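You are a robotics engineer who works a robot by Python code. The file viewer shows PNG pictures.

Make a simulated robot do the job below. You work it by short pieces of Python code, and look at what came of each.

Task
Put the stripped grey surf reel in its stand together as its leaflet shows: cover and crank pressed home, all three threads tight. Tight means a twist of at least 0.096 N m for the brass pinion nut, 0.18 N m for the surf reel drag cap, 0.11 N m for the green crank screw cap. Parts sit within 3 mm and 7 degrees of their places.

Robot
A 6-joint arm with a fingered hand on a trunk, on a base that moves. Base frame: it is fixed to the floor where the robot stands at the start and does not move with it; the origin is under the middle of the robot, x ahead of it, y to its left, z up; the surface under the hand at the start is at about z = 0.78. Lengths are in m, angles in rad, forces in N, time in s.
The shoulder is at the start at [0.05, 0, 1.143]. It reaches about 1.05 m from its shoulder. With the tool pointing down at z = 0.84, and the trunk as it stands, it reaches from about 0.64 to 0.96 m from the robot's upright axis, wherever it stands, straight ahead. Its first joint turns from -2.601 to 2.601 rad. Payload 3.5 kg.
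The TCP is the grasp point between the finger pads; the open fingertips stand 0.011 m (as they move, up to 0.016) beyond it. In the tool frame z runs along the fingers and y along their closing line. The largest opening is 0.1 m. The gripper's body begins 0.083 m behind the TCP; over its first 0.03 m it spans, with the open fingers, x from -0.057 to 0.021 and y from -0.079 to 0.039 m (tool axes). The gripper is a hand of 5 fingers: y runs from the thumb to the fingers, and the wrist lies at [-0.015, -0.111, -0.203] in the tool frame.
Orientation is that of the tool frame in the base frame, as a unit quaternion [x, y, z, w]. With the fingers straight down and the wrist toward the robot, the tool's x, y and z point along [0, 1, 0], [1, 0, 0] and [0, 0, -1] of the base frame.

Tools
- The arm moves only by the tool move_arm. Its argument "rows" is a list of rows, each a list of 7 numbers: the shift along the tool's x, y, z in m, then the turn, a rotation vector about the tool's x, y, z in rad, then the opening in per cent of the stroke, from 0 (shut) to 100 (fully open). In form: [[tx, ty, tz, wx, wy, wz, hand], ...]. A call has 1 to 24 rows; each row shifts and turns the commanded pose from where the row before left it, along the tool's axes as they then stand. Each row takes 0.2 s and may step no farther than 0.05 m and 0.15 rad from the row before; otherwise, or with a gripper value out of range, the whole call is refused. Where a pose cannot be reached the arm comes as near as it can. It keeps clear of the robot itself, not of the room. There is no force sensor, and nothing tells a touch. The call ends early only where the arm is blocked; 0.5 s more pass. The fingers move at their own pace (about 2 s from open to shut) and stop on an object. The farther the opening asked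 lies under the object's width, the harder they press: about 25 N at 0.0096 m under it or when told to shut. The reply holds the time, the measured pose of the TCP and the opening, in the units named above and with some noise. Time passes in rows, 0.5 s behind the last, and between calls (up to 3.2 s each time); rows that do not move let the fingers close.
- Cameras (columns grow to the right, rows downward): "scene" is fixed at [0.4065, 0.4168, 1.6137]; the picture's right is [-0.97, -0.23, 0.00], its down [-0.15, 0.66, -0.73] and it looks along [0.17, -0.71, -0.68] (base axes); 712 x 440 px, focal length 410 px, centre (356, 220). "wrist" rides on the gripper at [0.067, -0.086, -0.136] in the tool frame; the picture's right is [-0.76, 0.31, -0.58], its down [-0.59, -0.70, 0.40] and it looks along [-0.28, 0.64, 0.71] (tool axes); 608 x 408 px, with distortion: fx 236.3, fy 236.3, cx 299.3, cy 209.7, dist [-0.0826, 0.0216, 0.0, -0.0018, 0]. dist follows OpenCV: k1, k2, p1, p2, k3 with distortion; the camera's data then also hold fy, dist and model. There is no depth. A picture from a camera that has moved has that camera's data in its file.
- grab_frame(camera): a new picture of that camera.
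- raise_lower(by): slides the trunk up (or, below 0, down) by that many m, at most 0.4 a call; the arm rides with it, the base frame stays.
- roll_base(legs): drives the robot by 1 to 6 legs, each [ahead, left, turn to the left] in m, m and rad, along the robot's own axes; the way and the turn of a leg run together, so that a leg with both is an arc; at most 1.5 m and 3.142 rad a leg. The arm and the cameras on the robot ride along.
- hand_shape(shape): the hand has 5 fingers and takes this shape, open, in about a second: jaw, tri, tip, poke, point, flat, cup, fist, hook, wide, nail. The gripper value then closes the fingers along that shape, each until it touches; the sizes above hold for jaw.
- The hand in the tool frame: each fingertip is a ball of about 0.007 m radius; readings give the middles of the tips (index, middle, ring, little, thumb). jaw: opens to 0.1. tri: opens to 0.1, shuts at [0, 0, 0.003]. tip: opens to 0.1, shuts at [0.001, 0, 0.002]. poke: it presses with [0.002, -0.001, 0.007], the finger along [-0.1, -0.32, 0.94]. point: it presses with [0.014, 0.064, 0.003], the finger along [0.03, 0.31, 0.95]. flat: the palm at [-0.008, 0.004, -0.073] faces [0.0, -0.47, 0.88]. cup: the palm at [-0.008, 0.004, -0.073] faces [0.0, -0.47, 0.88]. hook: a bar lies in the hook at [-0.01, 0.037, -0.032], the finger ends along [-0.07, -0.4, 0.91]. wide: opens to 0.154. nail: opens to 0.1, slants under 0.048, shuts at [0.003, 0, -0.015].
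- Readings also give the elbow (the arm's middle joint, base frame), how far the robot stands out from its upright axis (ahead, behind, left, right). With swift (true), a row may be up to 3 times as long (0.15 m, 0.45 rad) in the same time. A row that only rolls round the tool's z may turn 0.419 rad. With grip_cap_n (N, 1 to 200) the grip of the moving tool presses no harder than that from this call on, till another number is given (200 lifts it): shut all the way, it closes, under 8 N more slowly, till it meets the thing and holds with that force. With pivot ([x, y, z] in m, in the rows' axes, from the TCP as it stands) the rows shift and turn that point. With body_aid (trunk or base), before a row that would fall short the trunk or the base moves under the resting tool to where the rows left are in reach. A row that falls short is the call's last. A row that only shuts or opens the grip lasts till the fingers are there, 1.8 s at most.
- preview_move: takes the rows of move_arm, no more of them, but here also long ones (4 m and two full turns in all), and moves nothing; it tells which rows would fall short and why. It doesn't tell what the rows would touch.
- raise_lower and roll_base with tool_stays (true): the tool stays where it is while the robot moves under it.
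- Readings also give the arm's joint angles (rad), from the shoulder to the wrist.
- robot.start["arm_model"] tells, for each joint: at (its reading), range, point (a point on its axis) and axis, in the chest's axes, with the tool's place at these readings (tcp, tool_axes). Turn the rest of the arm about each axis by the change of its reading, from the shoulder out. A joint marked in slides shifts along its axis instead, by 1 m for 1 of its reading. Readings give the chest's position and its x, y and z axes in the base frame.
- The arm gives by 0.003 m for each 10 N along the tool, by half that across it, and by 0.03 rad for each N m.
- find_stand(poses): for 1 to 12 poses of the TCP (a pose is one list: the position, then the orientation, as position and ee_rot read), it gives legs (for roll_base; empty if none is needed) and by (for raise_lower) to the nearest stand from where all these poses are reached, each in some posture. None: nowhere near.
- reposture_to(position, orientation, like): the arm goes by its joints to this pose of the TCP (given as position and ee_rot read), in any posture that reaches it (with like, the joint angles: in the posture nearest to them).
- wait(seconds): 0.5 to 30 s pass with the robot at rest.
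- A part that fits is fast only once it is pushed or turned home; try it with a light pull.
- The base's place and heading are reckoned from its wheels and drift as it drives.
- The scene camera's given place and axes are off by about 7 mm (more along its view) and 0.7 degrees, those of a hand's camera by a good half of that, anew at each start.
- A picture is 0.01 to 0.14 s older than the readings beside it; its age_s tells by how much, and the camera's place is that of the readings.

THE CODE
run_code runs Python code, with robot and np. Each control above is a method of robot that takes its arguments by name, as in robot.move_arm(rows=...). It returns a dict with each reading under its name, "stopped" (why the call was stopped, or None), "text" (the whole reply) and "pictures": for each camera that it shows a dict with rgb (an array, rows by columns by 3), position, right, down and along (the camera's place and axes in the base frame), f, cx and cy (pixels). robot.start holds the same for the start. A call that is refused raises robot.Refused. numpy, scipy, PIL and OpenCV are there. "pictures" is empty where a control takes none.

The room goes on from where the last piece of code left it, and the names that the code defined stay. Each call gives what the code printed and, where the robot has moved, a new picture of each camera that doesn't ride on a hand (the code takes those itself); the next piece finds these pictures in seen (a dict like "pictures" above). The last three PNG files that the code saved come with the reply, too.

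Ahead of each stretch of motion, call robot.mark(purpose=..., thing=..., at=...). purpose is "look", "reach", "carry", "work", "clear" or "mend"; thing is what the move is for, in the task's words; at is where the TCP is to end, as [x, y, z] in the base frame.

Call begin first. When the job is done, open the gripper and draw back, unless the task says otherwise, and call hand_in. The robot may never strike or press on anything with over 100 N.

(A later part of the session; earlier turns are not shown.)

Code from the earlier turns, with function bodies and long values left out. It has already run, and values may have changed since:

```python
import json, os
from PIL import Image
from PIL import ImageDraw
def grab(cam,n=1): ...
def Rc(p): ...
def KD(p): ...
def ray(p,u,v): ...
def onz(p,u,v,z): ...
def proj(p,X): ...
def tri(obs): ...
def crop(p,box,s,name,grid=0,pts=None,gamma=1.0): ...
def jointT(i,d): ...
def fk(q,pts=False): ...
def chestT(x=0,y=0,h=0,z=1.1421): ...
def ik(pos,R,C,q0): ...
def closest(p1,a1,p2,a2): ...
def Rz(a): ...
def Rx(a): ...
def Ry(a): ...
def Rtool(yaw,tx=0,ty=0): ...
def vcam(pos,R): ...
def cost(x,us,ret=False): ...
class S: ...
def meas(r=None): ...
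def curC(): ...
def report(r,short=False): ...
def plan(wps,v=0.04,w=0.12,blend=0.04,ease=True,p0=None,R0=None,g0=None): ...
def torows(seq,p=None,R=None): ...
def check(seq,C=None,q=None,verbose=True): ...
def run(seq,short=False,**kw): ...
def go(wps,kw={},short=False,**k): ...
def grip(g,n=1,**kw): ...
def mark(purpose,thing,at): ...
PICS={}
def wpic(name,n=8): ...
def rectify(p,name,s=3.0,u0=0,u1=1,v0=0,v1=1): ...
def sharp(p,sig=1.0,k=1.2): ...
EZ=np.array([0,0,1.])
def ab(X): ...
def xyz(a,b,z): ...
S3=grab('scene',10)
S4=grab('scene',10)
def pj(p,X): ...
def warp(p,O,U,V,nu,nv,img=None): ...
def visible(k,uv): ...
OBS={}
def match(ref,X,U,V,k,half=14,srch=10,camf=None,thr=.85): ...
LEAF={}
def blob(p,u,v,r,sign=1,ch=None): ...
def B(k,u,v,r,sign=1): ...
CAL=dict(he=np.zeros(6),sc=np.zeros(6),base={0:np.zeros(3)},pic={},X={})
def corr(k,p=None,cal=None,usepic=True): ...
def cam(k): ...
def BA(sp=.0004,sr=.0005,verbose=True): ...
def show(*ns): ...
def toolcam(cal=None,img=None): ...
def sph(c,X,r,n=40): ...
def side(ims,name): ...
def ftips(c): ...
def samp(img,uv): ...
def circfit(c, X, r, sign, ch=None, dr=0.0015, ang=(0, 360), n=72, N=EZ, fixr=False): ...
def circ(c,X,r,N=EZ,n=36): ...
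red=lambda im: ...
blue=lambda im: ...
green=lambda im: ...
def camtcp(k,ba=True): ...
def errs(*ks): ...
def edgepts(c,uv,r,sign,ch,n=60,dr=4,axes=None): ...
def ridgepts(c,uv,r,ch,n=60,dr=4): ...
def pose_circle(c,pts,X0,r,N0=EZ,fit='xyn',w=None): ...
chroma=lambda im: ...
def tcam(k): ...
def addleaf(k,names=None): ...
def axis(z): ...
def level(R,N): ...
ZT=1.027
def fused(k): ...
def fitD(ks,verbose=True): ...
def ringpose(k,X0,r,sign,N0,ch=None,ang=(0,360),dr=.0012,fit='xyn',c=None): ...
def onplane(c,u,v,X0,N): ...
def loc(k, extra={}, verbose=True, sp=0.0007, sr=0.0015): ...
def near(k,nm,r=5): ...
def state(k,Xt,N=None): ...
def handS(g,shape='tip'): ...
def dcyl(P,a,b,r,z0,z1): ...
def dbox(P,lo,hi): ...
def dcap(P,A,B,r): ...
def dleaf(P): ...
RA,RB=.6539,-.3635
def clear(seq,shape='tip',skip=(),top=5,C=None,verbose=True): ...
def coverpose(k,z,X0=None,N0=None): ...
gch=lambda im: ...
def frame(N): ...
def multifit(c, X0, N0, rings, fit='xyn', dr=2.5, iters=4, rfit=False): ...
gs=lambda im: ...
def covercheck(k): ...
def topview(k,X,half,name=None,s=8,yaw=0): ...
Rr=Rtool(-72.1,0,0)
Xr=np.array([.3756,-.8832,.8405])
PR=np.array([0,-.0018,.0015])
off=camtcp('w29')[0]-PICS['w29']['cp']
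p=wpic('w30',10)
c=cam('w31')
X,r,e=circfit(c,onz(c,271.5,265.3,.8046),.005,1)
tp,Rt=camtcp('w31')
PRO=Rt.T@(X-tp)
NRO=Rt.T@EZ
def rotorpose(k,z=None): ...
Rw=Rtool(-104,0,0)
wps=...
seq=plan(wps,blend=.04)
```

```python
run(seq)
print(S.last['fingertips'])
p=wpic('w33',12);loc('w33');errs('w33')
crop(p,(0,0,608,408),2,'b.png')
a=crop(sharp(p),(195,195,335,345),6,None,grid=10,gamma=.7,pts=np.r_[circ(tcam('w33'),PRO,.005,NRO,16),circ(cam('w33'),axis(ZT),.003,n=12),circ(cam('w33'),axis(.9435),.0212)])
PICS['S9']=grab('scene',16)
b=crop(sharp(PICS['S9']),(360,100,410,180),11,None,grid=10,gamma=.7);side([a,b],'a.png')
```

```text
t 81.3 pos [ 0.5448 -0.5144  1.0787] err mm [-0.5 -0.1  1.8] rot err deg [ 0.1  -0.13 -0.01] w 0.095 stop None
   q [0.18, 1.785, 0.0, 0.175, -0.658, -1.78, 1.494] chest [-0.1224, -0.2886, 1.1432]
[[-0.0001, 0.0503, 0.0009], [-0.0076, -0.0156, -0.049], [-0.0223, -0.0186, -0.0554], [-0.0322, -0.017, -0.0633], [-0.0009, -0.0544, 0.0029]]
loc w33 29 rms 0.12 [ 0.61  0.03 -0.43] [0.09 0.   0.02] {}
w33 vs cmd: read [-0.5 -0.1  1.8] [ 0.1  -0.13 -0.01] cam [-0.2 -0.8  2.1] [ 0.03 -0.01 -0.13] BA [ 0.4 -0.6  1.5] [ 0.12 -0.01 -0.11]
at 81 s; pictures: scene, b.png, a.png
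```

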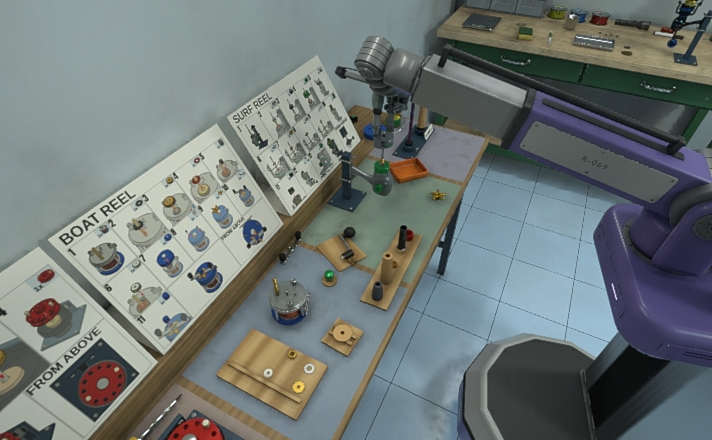

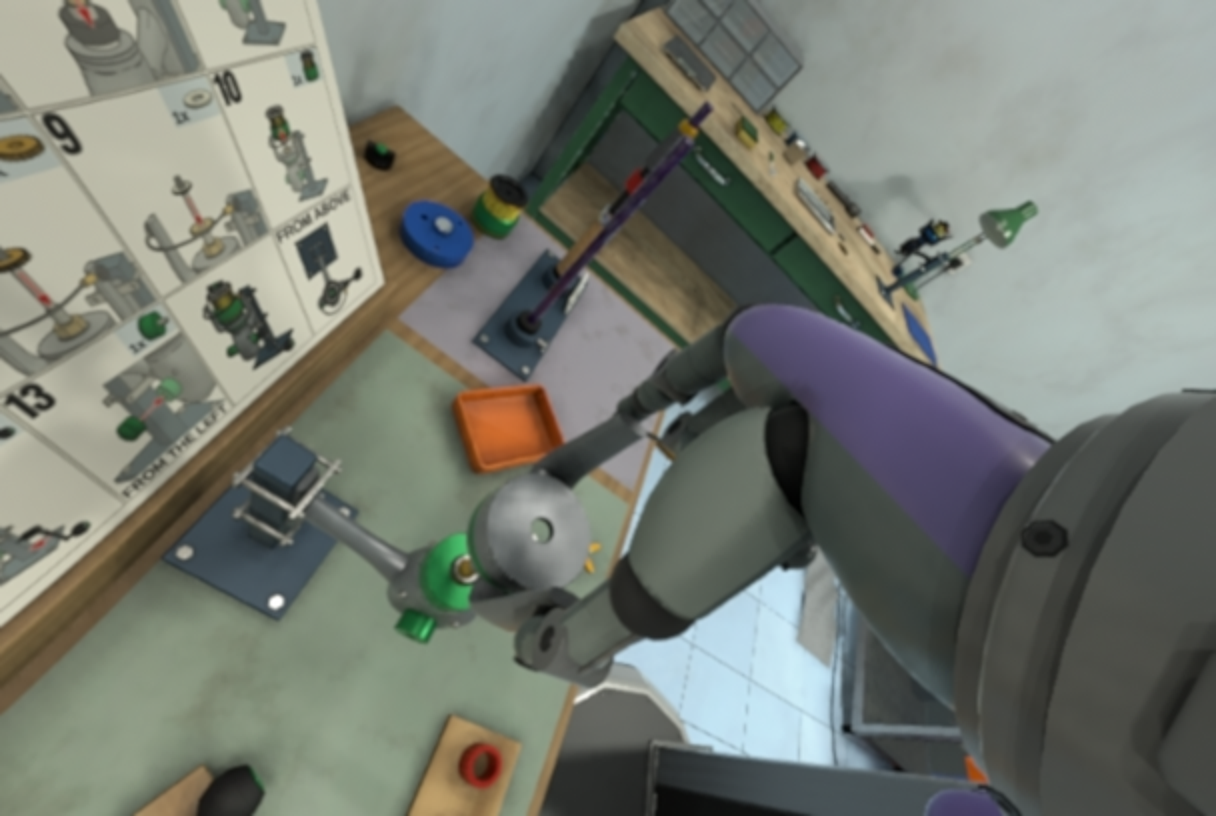

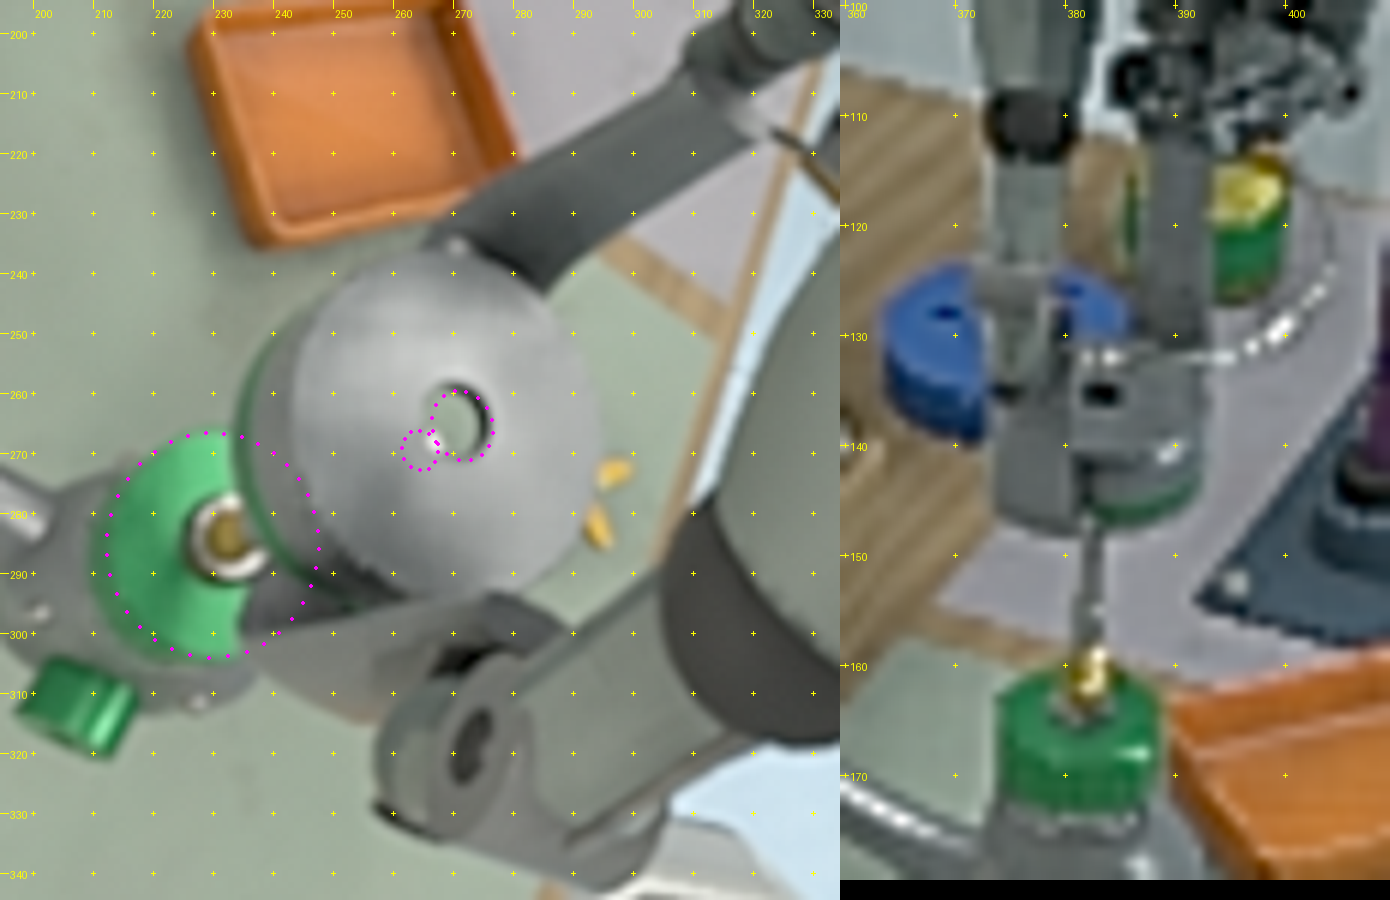

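```python
print(addleaf('w33'))
for nm,r in(('scFL',7),('scBL',7)): OBS[nm]['w33']=near('w33',nm,r)
OBS['rpScrewFL']['w33']=near('w33','rpScrewFL',3)
BA(.0007,.0015);show('shafttop','housing','scFL','scBL','scFR','rhole','nut','washerL');errs('w33')
AXY=(CAL['X']['housing'][:2]+CAL['X']['shafttop'][:2])/2;ZT=CAL['X']['shafttop'][2];print(AXY,ZT)
c=cam('w31');X,r,e=circfit(c,onz(c,271.5,265.3,CAL['X']['rhole'][2]),.005,1);tp,Rt=camtcp('w31');PRO=Rt.T@(X-tp);print(PRO)
c=tcam('w33');X,N,rr,e,P=multifit(c,PRO,NRO,[(.0254,0,None,0,lambda u,v:(v<250 and u<263) or (u>288 and v<270)or(u<246 and v<270))],fit='xy',dr=2.5);print(X,e);state('w33',X)
X2=onplane(c,270.8,264.3,PRO,NRO);print(X2);state('w33',X2)
crop(sharp(PICS['w33']),(225,225,305,305),12,'a.png',pts=np.r_[P,circ(c,X,.005,NRO,16)],grid=5)
```

```text
29
he mm [-1.43  3.62 -6.29] deg [0.22 0.16 0.05] sd [0.41 0.45 0.72] [0.07 0.07 0.06]
sc mm [-0.2 -9.6 13.6] [-0.68  0.21 -0.07] base {0: array([ 0.001 , -0.0017,  0.002 ])} extra [ 0.2 -0.5 -0.7 -0.6  0.5  0.6  0.1 -0.8]
S 133 rms 0.08 mean [-0. -0.] [0. 0. 0.] [0. 0. 0.]
w0 74 rms 0.09 mean [0. 0.] [-0.31 -0.33  0.11] [-0.04 -0.02 -0.02]
w1 78 rms 0.05 mean [-0. -0.] [ 0.31  0.33 -0.33] [-0.03 -0.02  0.  ]
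w10 40 rms 0.07 mean [0. 0.] [-0.25  0.02  0.96] [-0.03 -0.    0.05]
w12 38 rms 0.05 mean [0. 0.] [ 0.24 -0.61 -0.35] [-0.05  0.07  0.01]
w13 8 rms 0.15 mean [-0.01  0.01] [-0.31  0.06  0.45] [ 0.02 -0.06  0.04]
w2 78 rms 0.05 mean [-0.  0.] [ 0.51 -0.47 -1.35] [0.03 0.03 0.01]
w21 1 rms 0.02 mean [0.03 0.01] [-0.27 -0.06  0.17] [-0.01  0.02 -0.01]
w29 6 rms 0.06 mean [ 0. -0.] [0.34 0.48 0.46] [ 0.02 -0.05 -0.04]
w3 57 rms 0.06 mean [ 0. -0.] [-0.17 -0.6   0.59] [-0.   -0.1  -0.04]
w33 32 rms 0.06 mean [-0.  0.] [ 0.15  0.25 -0.5 ] [ 0.05  0.02 -0.02]
w4 46 rms 0.05 mean [ 0. -0.] [0.12 0.57 0.02] [0.03 0.04 0.03]
w5 18 rms 0.05 mean [-0.  0.] [ 0.12 -0.19 -0.21] [-0.   -0.03 -0.02]
w9 44 rms 0.06 mean [-0.  0.] [-0.5   0.62 -0.  ] [ 0.01  0.02 -0.02]
shafttop [ 0.5461 -0.5108  1.0276] ab [ 0.6535 -0.3636] sd [0.5 0.5 1. ] {'w3': (-0.1, 0.0), 'S': (-0.2, -0.0), 'w0': (-0.4, 0.2), 'w10': (0.2, -0.1)}
housing [ 0.5461 -0.511   0.9272] ab [ 0.6535 -0.3637] sd [0.4 0.5 1.1] {'w3': (0.1, 0.0), 'S': (-0.2, -0.3), 'w0': (0.3, -0.1), 'w9': (-0.2, 0.1), 'w10': (-0.1, 0.1)}
scFL [ 0.6283 -0.4899  0.7872] ab [ 0.7282 -0.3233] sd [0.5 0.5 1.2] {'w3': (0.0, -0.1), 'S': (0.1, -0.2), 'w9': (-0.1, -0.1), 'w10': (0.0, 0.1), 'w12': (-0.1, 0.2), 'w33': (-0.1, -0.1)}
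scBL [ 0.6959 -0.5068  0.7865] ab [ 0.7979 -0.3234] sd [0.6 0.6 1.2] {'w3': (-0.0, 0.0), 'S': (-0.6, 0.0), 'w9': (-0.2, 0.1), 'w10': (0.3, -0.2), 'w33': (0.1, 0.1)}
scFR [ 0.6089 -0.5677  0.787 ] ab [ 0.7281 -0.4035] sd [0.5 0.5 1. ] {'w3': (-0.0, 0.1), 'w2': (0.1, 0.0), 'S': (-0.4, -0.4), 'w0': (-0.0, -0.2), 'w1': (0.1, 0.2), 'w13': (-0.4, 0.2)}
rhole [ 0.3756 -0.8832  0.8046] ab [ 0.5781 -0.7661] sd [0.6 1.  1.7] {'w0': (0.1, 0.0), 'S': (0.1, 0.1), 'w29': (-0.0, -0.0)}
nut [0.6406 0.0032 0.7958] ab [0.6208 0.1581] sd [0.7 0.6 1.7] {'w4': (-0.1, 0.0), 'S': (0.0, -0.0), 'w5': (0.0, -0.0)}
washerL [0.5966 0.0237 0.7897] ab [0.5731 0.1673] sd [0.6 0.6 1.5] {'w4': (-0.0, 0.1), 'S': (-0.1, -0.1), 'w5': (0.0, -0.0)}
w33 vs cmd: read [-0.5 -0.1  1.8] [ 0.1  -0.13 -0.01] cam [-0.2 -0.8  2.1] [ 0.03 -0.01 -0.13] BA [-0.1 -0.4  1.5] [ 0.08  0.01 -0.14]
[ 0.5461 -0.5109] 1.0275537346367294
[ 0.0006 -0.0035  0.038 ]
[ 0.0011 -0.0046  0.038 ] 0.33
part at [ 0.5474 -0.5104  1.0405] off axis mm [1.3 0.5] 
[ 0.0017 -0.0031  0.038 ]
part at [ 0.5476 -0.512   1.0405] off axis mm [ 1.5 -1.1]
at 81 s; pictures: a.png
```

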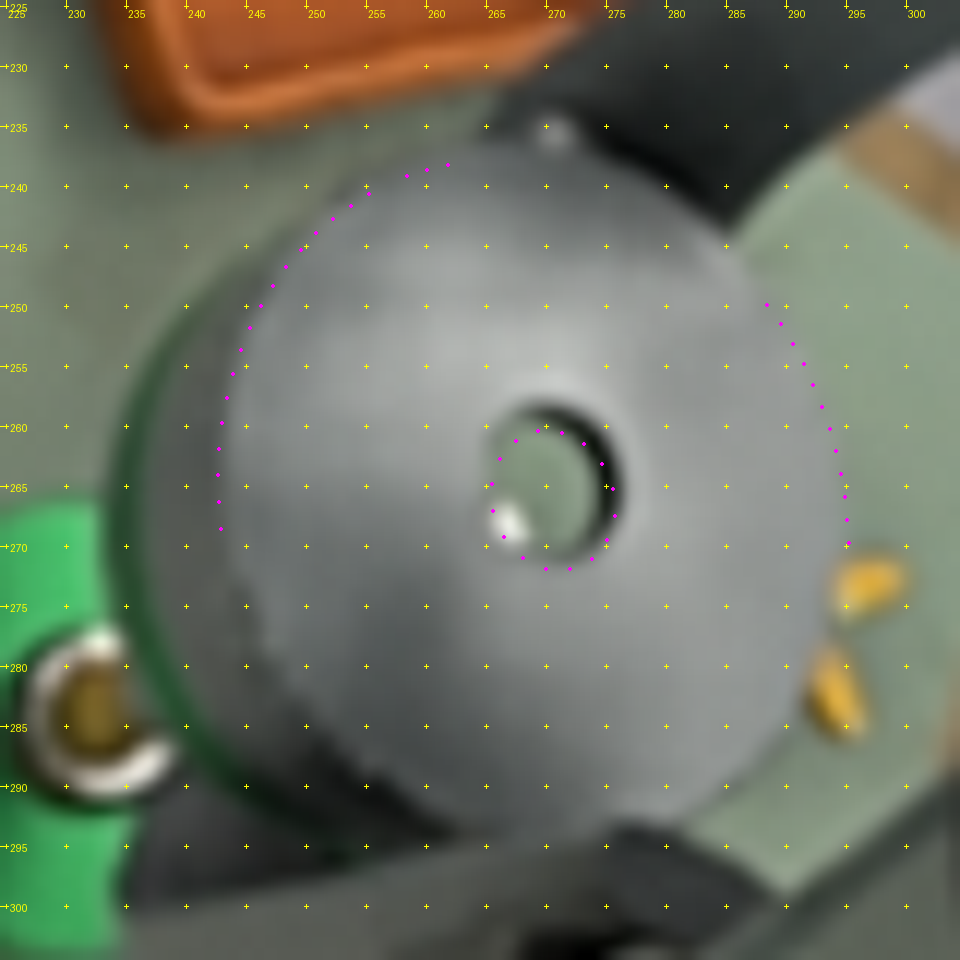

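```python
p0=S.p+[-.0014,.0006,0]
go([(p0+[0,0,-.005],None,None,.005),(p0+[0,0,-.021],None,None,.008),(p0+[0,0,-.054],None,None,.016)],blend=0,ease=False)
p=wpic('w34',12);loc('w34',{'scFL':near('w34','scFL',7),'scBL':near('w34','scBL',7)});errs('w34');print(S.last['fingertips'])
X2=onplane(tcam('w34'),270.7,264.7,PRO,NRO);W=state('w34',X2)
c=cam('w34')
crop(sharp(p),(225,220,315,305),11,'a.png',grid=5,gamma=.8,pts=np.r_[circ(c,axis(W[2]),.005,n=16),circ(c,axis(ZT),.003,n=12)])
```

```text
t 82.9 pos [ 0.5428 -0.5153  1.0238] err mm [-1.1 -1.6  0.9] rot err deg [ 0.21 -0.14 -0.01] w 0.0942 stop None
   q [0.182, 1.703, 0.0, 0.166, -0.648, -1.714, 1.545] chest [-0.1225, -0.2883, 1.1433]
loc w34 26 rms 0.1 [1.36 0.5  0.59] [-0.01 -0.01 -0.02] {'scFL': array([-0.1, -0. ]), 'scBL': array([0.2, 0.1])}
w34 vs cmd: read [-1.1 -1.6  0.9] [ 0.21 -0.14 -0.01] cam [-0.6 -1.4  0.4] [ 0.15 -0.07 -0.12] BA [ 0.7 -0.9  1. ] [ 0.14 -0.08 -0.14]
[[-0.0001, 0.0503, 0.0009], [-0.0076, -0.0156, -0.049], [-0.0223, -0.0186, -0.0554], [-0.0322, -0.017, -0.0633], [0.001, -0.0531, 0.0025]]
part at [ 0.5471 -0.5116  0.986 ] off axis mm [ 1.  -0.7]
at 83 s; pictures: scene, a.png
```

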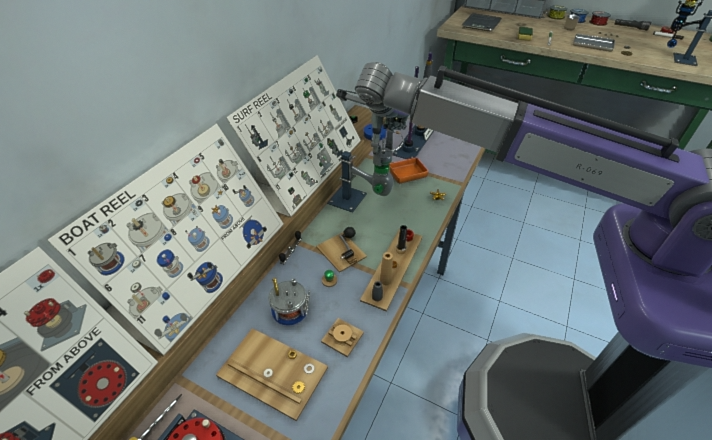

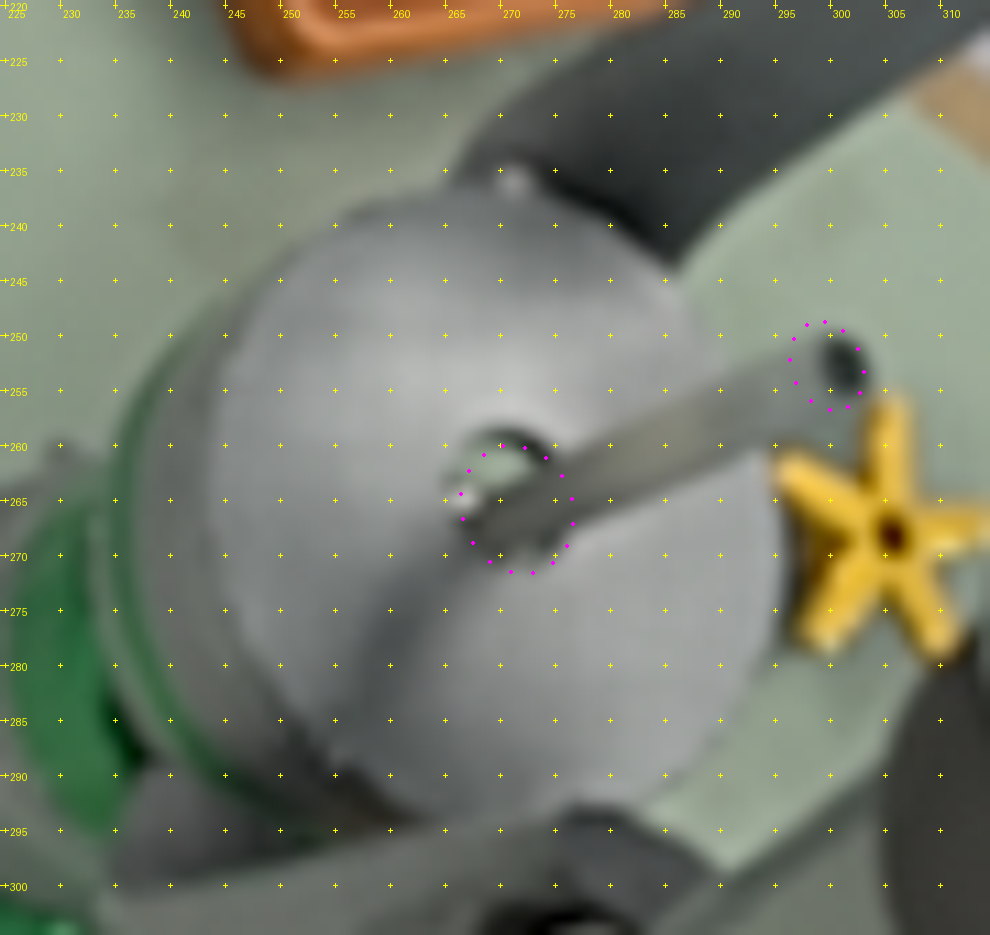

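```python
p0=S.p+[-.0011,.0008,0]
go([(p0+[0,0,-.003],None,None,.003),(p0+[0,0,-.0365],None,None,.005)],blend=0,ease=False)
p=wpic('w35',12);loc('w35',{'scFL':near('w35','scFL',7),'scBL':near('w35','scBL',7)});errs('w35');print(S.last['fingertips'])
X2=onplane(tcam('w35'),270.7,264.7,PRO,NRO);W=state('w35',X2)
c=cam('w35')
a=crop(sharp(p),(220,195,335,325),7,None,grid=10,gamma=.8,pts=np.r_[circ(c,axis(W[2]),.0254),circ(c,axis(ZT),.003,n=12)])
PICS['S9']=grab('scene',16)
b=crop(sharp(PICS['S9']),(360,125,410,200),12,None,grid=10,gamma=.7);side([a,b],'a.png')
```

```text
t 84.9 pos [ 0.5405 -0.5136  0.9906] err mm [-2.3 -0.7  4.2] rot err deg [-0.24 -0.09 -0.14] w 0.0959 stop None
   q [0.176, 1.651, 0.0, 0.161, -0.651, -1.672, 1.58] chest [-0.1239, -0.2879, 1.1409]
loc w35 22 rms 0.1 [ 1.98 -1.11  0.18] [-0.04  0.05  0.03] {'scFL': array([-0.2, -0. ]), 'scBL': array([0.1, 0.1])}
w35 vs cmd: read [-2.3 -0.7  4.2] [-0.24 -0.09 -0.14] cam [-2.7  0.4  4.1] [-0.21 -0.12 -0.12] BA [-0.8 -0.8  4.4] [-0.24 -0.07 -0.09]
[[0.0016, 0.0509, 0.0011], [-0.0076, -0.0156, -0.049], [-0.0223, -0.0186, -0.0554], [-0.0322, -0.017, -0.0633], [-0.0003, -0.0511, 0.0038]]
part at [ 0.5445 -0.5109  0.9529] off axis mm [-1.6  0. ]
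at 85 s; pictures: scene, a.png
```

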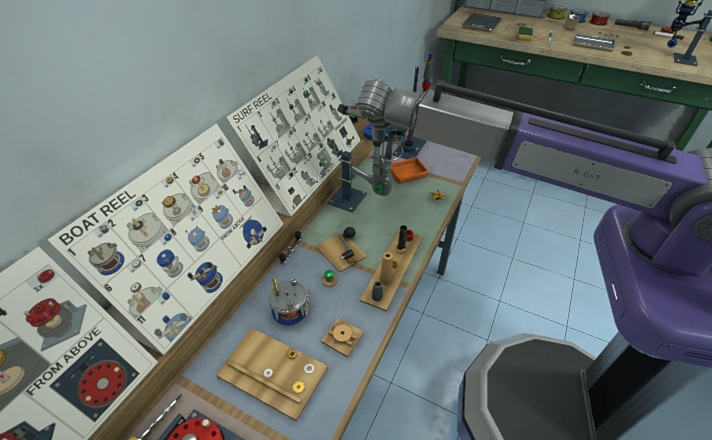

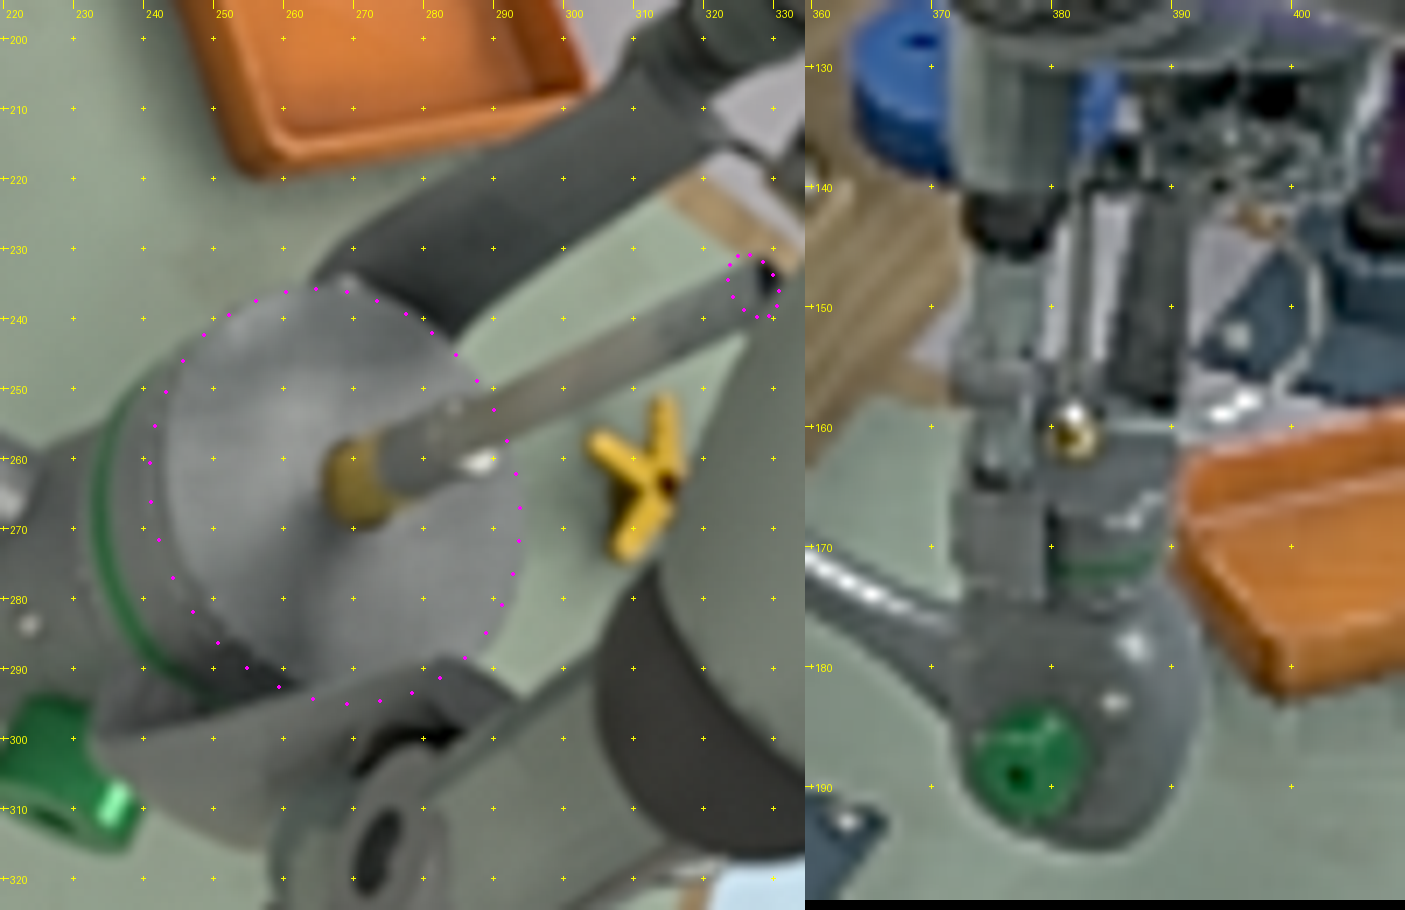

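```python
mark('clear','rotor',S.p+[0,0,.003])
run([(S.p+[.0005,0,.003],S.R,0),(S.p+[.0005,0,.003],S.R,100)],True)
p=wpic('w36',14);loc('w36',{'scFL':near('w36','scFL',7),'scBL':near('w36','scBL',7)});errs('w36');print(S.last['fingertips'])
c=cam('w36')
for z in(.951,.953,.955,.957):
    X,N,rr,e,P=multifit(c,axis(z),EZ,[(.0254,0,None,0,lambda u,v:(v<246 and u<262) or (u>286 and v<285 and v>262)or(u<250 and 250<v<280))],fit='xy',dr=2.5);print(z,(X[:2]-AXY)*1e3,e)
a=crop(sharp(p),(220,195,335,325),7,None,grid=10,gamma=.8,pts=np.r_[circ(c,axis(.955),.0254),circ(c,axis(.964),.0047,n=16),circ(c,axis(.976),.0045,n=16)])
PICS['S9']=grab('scene',16)
b=crop(sharp(PICS['S9']),(360,125,410,200),12,None,grid=10,gamma=.7,pts=np.r_[circ(cam('S'),axis(.955),.0254),circ(cam('S'),axis(.930),.0254)]);side([a,b],'a.png')
```

```text
t 86.3 pos [ 0.5425 -0.5128  0.99  ] err mm [-0.8  0.1  0.6] rot err deg [ 0.11 -0.01 -0.14] w 0.0982 stop None
loc w36 22 rms 0.09 [-0.45  0.13  0.92] [-0.01  0.08  0.09] {'scFL': array([-0.2,  0.1]), 'scBL': array([0.1, 0.2])}
w36 vs cmd: read [-0.8  0.1  0.6] [ 0.11 -0.01 -0.14] cam [ 0.2 -0.5 -0.5] [ 0.06 -0.03 -0.23] BA [-0.4 -0.5  0.5] [ 0.05  0.05 -0.13]
[[0.001, 0.0527, -0.0002], [-0.0076, -0.0156, -0.049], [-0.0223, -0.0185, -0.0543], [-0.0322, -0.017, -0.0633], [0.0002, -0.0537, 0.0038]]
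0.951 [-1.4642 -2.302 ] 0.22
0.953 [-0.8397 -1.1434] 0.22
0.955 [-0.0245 -0.441 ] 0.22
0.957 [0.8347 0.1711] 0.17
at 86 s; pictures: scene, a.png
```

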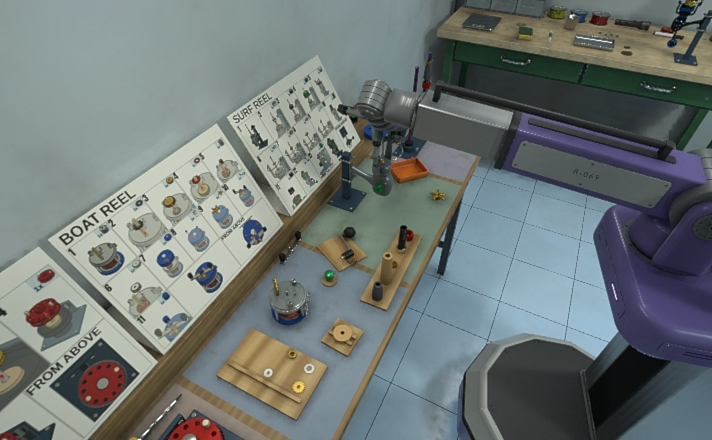

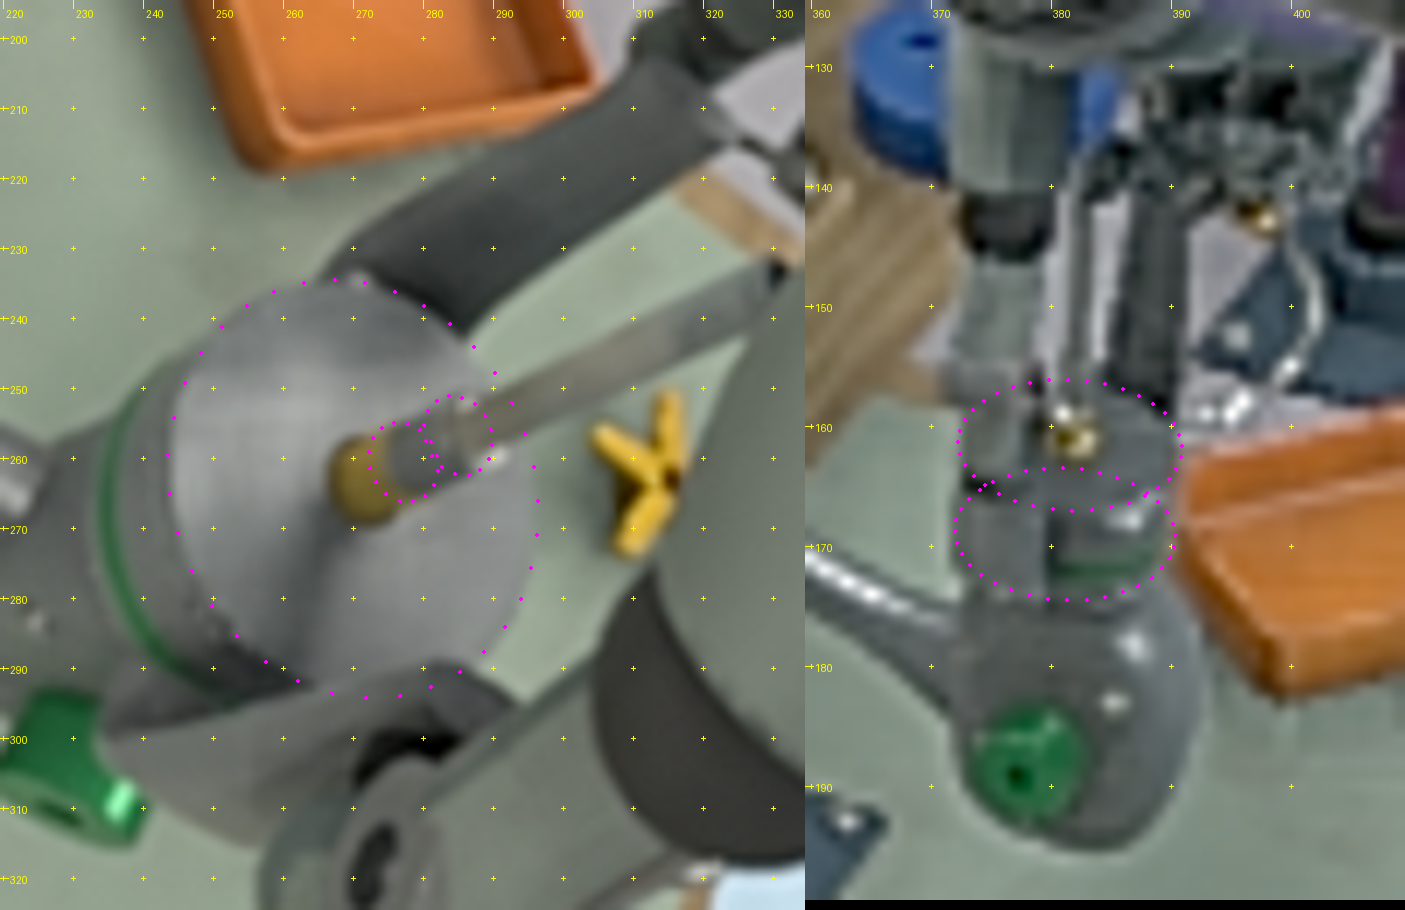

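```python
LP=np.array([CAL['X'][n] for n in LEAF]);LC=LP.mean(0);LN2=np.linalg.svd(LP-LC)[2][2];LN2*=np.sign(LN2[2])
uL=np.cross(EZ,LN2);uL/=np.linalg.norm(uL);uL*=1e-3;vL=np.cross(LN2,uL)
O=np.array([.7668,-.353,.855]);O=O-LN2*((O-LC)@LN2)
def leafview(k,u0,u1,v0,v1,s,name=None,grid=10):
    c=cam(k);im=warp(c,O+u0*uL+v1*vL,uL/s,-vL/s,int((u1-u0)*s),int((v1-v0)*s),sharp(c,1.1,1.3)['rgb'])
    I=Image.fromarray(np.clip(im,0,255).astype(np.uint8))
    if name:I.save(name)
    return I
leafview('w33',160,330,85,175,8.5,'a.png')
leafview('w35',80,330,0,95,5.8,'b.png')
leafview('w3',0,170,85,175,8.5,'c.png')
```

```text
at 86 s; pictures: a.png, b.png, c.png
```

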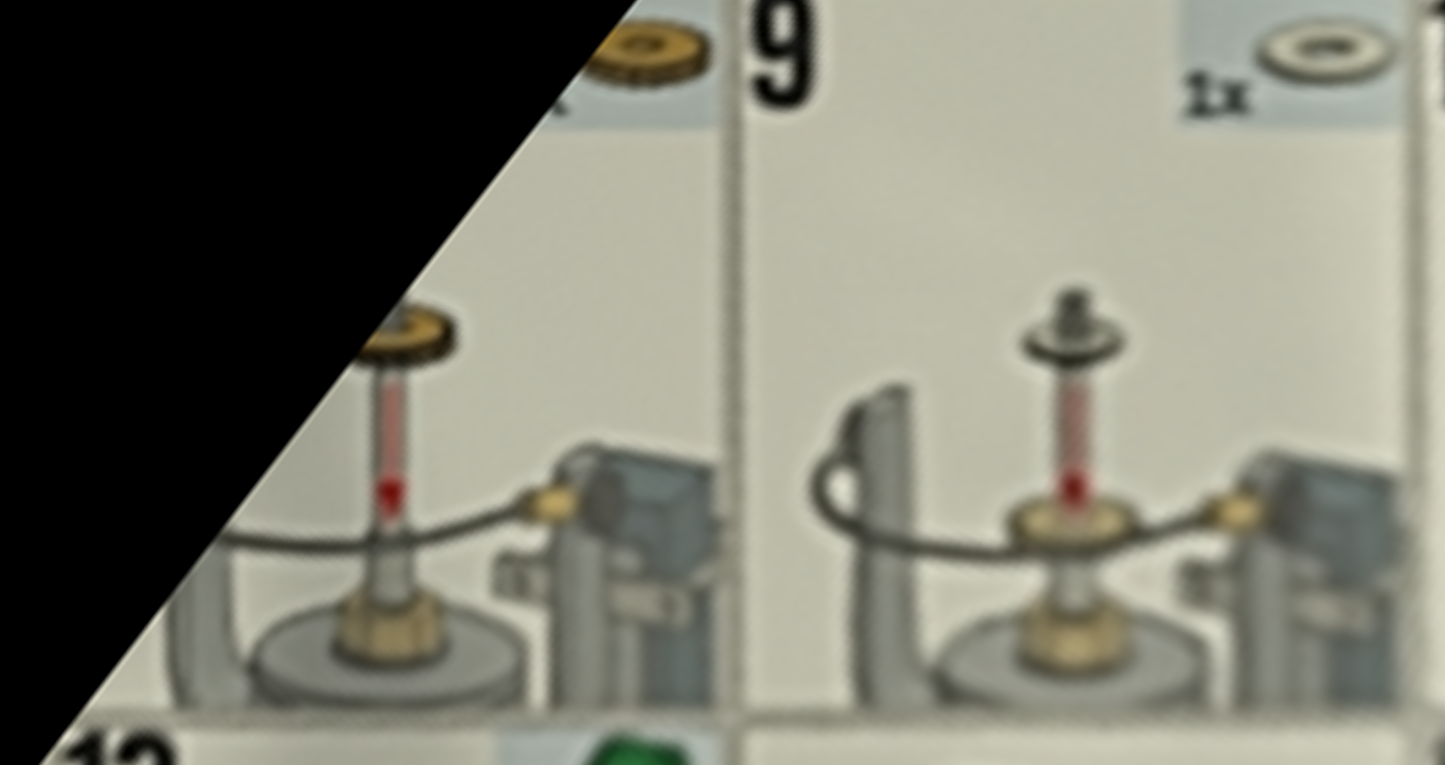

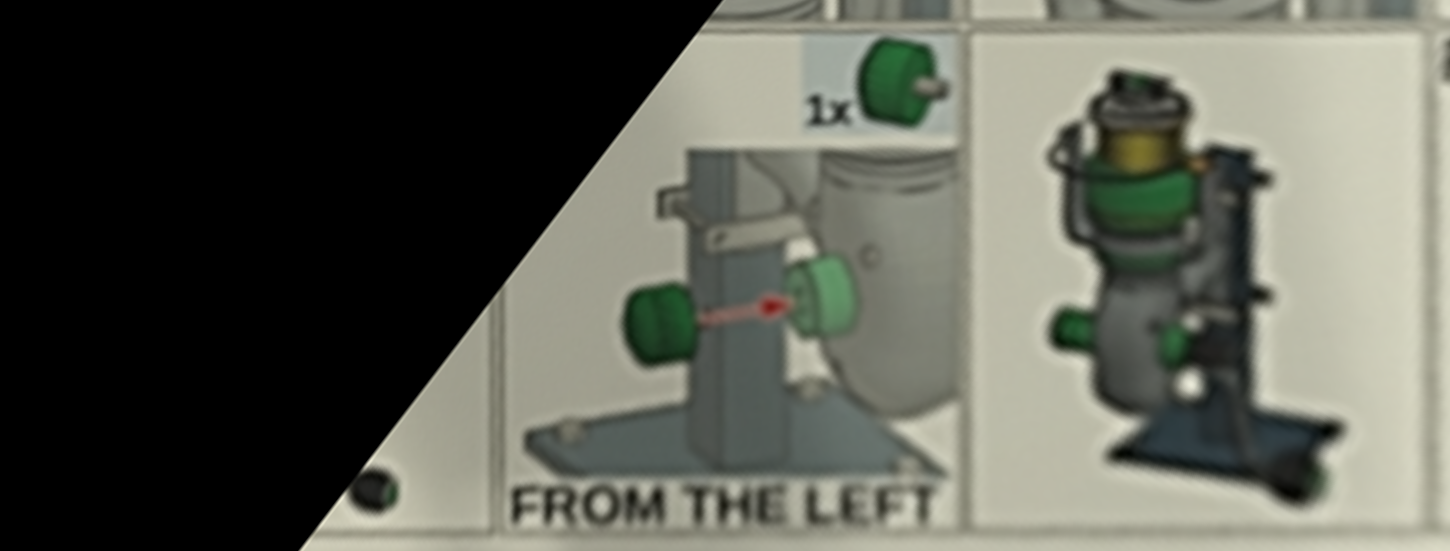

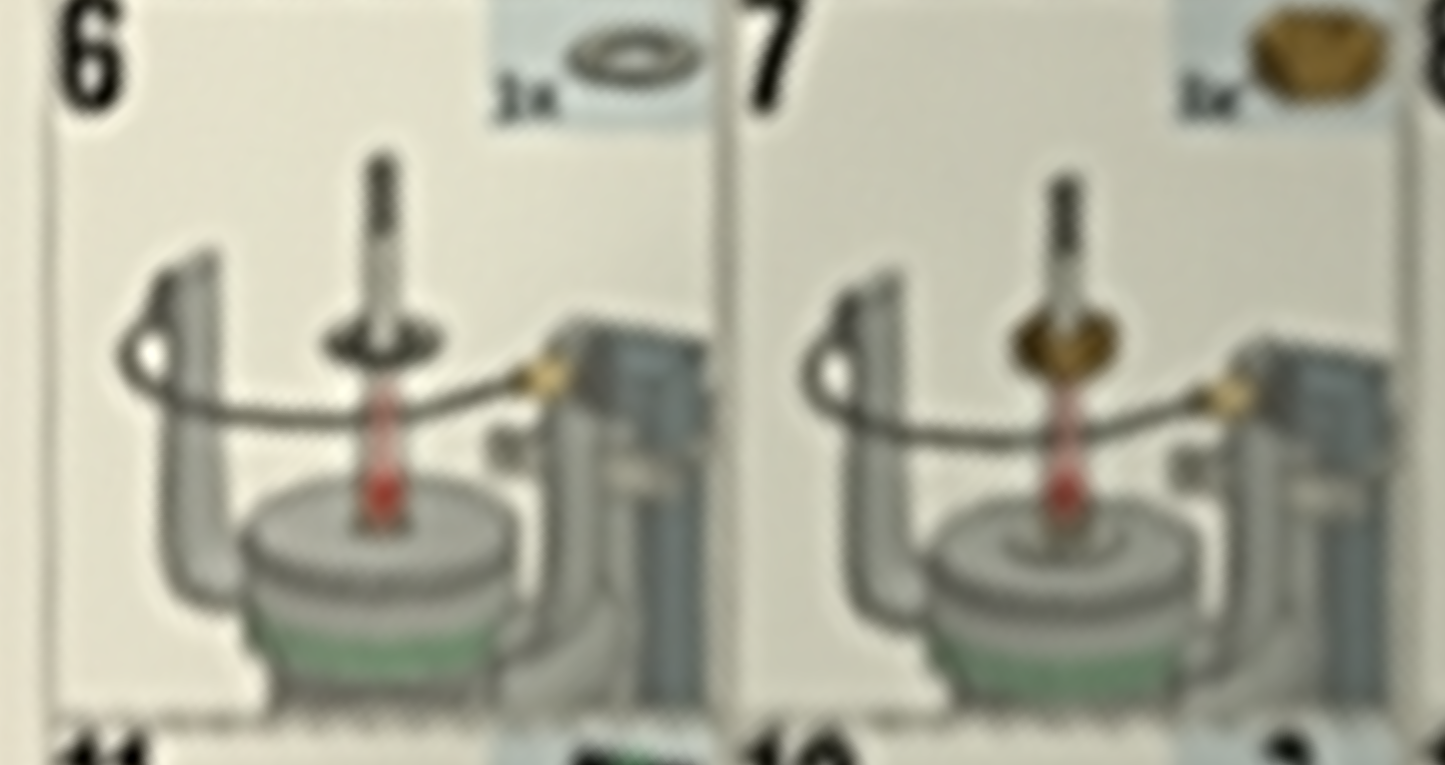

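```python
print(os.listdir('pics')[:10],len(os.listdir('pics')))
def overlay(img,c,pos,R,P,r,box,s,name=None,gamma=.7):
    I=crop(img,box,s,None,gamma=gamma);d=ImageDraw.Draw(I)
    for X,rr in zip(pos+P@R.T,r):
        if rr>.02: continue
        uv=(sph(c,X,rr,24)-box[:2]+.5)*s;d.line([tuple(x) for x in uv]+[tuple(uv[0])],fill=(255,255,0))
    if name:I.save(name)
    return I
nm,P,r=handS(32,'nail');p=PICS['w4']
side([overlay(sharp(S4),cam('S'),p['tcp'],p['Rt'],P,r,(240,230,320,300),9),crop(sharp(S4),(240,230,320,300),9,None,gamma=.7)],'a.png')
nm,P,r=handS(37,'nail');p=PICS['w3']
side([overlay(sharp(S3),cam('S'),p['tcp'],p['Rt'],P,r,(350,50,415,115),11),crop(sharp(S3),(350,50,415,115),11,None,gamma=.7)],'b.png')
nm,P,r=handS(22,'tip');p=PICS['w19']
overlay(sharp(p),tcam('w19'),np.zeros(3),np.eye(3),P,r,(250,130,470,350),5,'c.png')
```

```text
['024_wrist.json', '645_scene.json', '516_wrist.png', '001_scene.png', '576_scene.json', '308_scene.json', '558_scene.png', '090_scene.png', '257_scene.png', '154_wrist.png'] 1590
at 86 s; pictures: a.png, b.png, c.png
```

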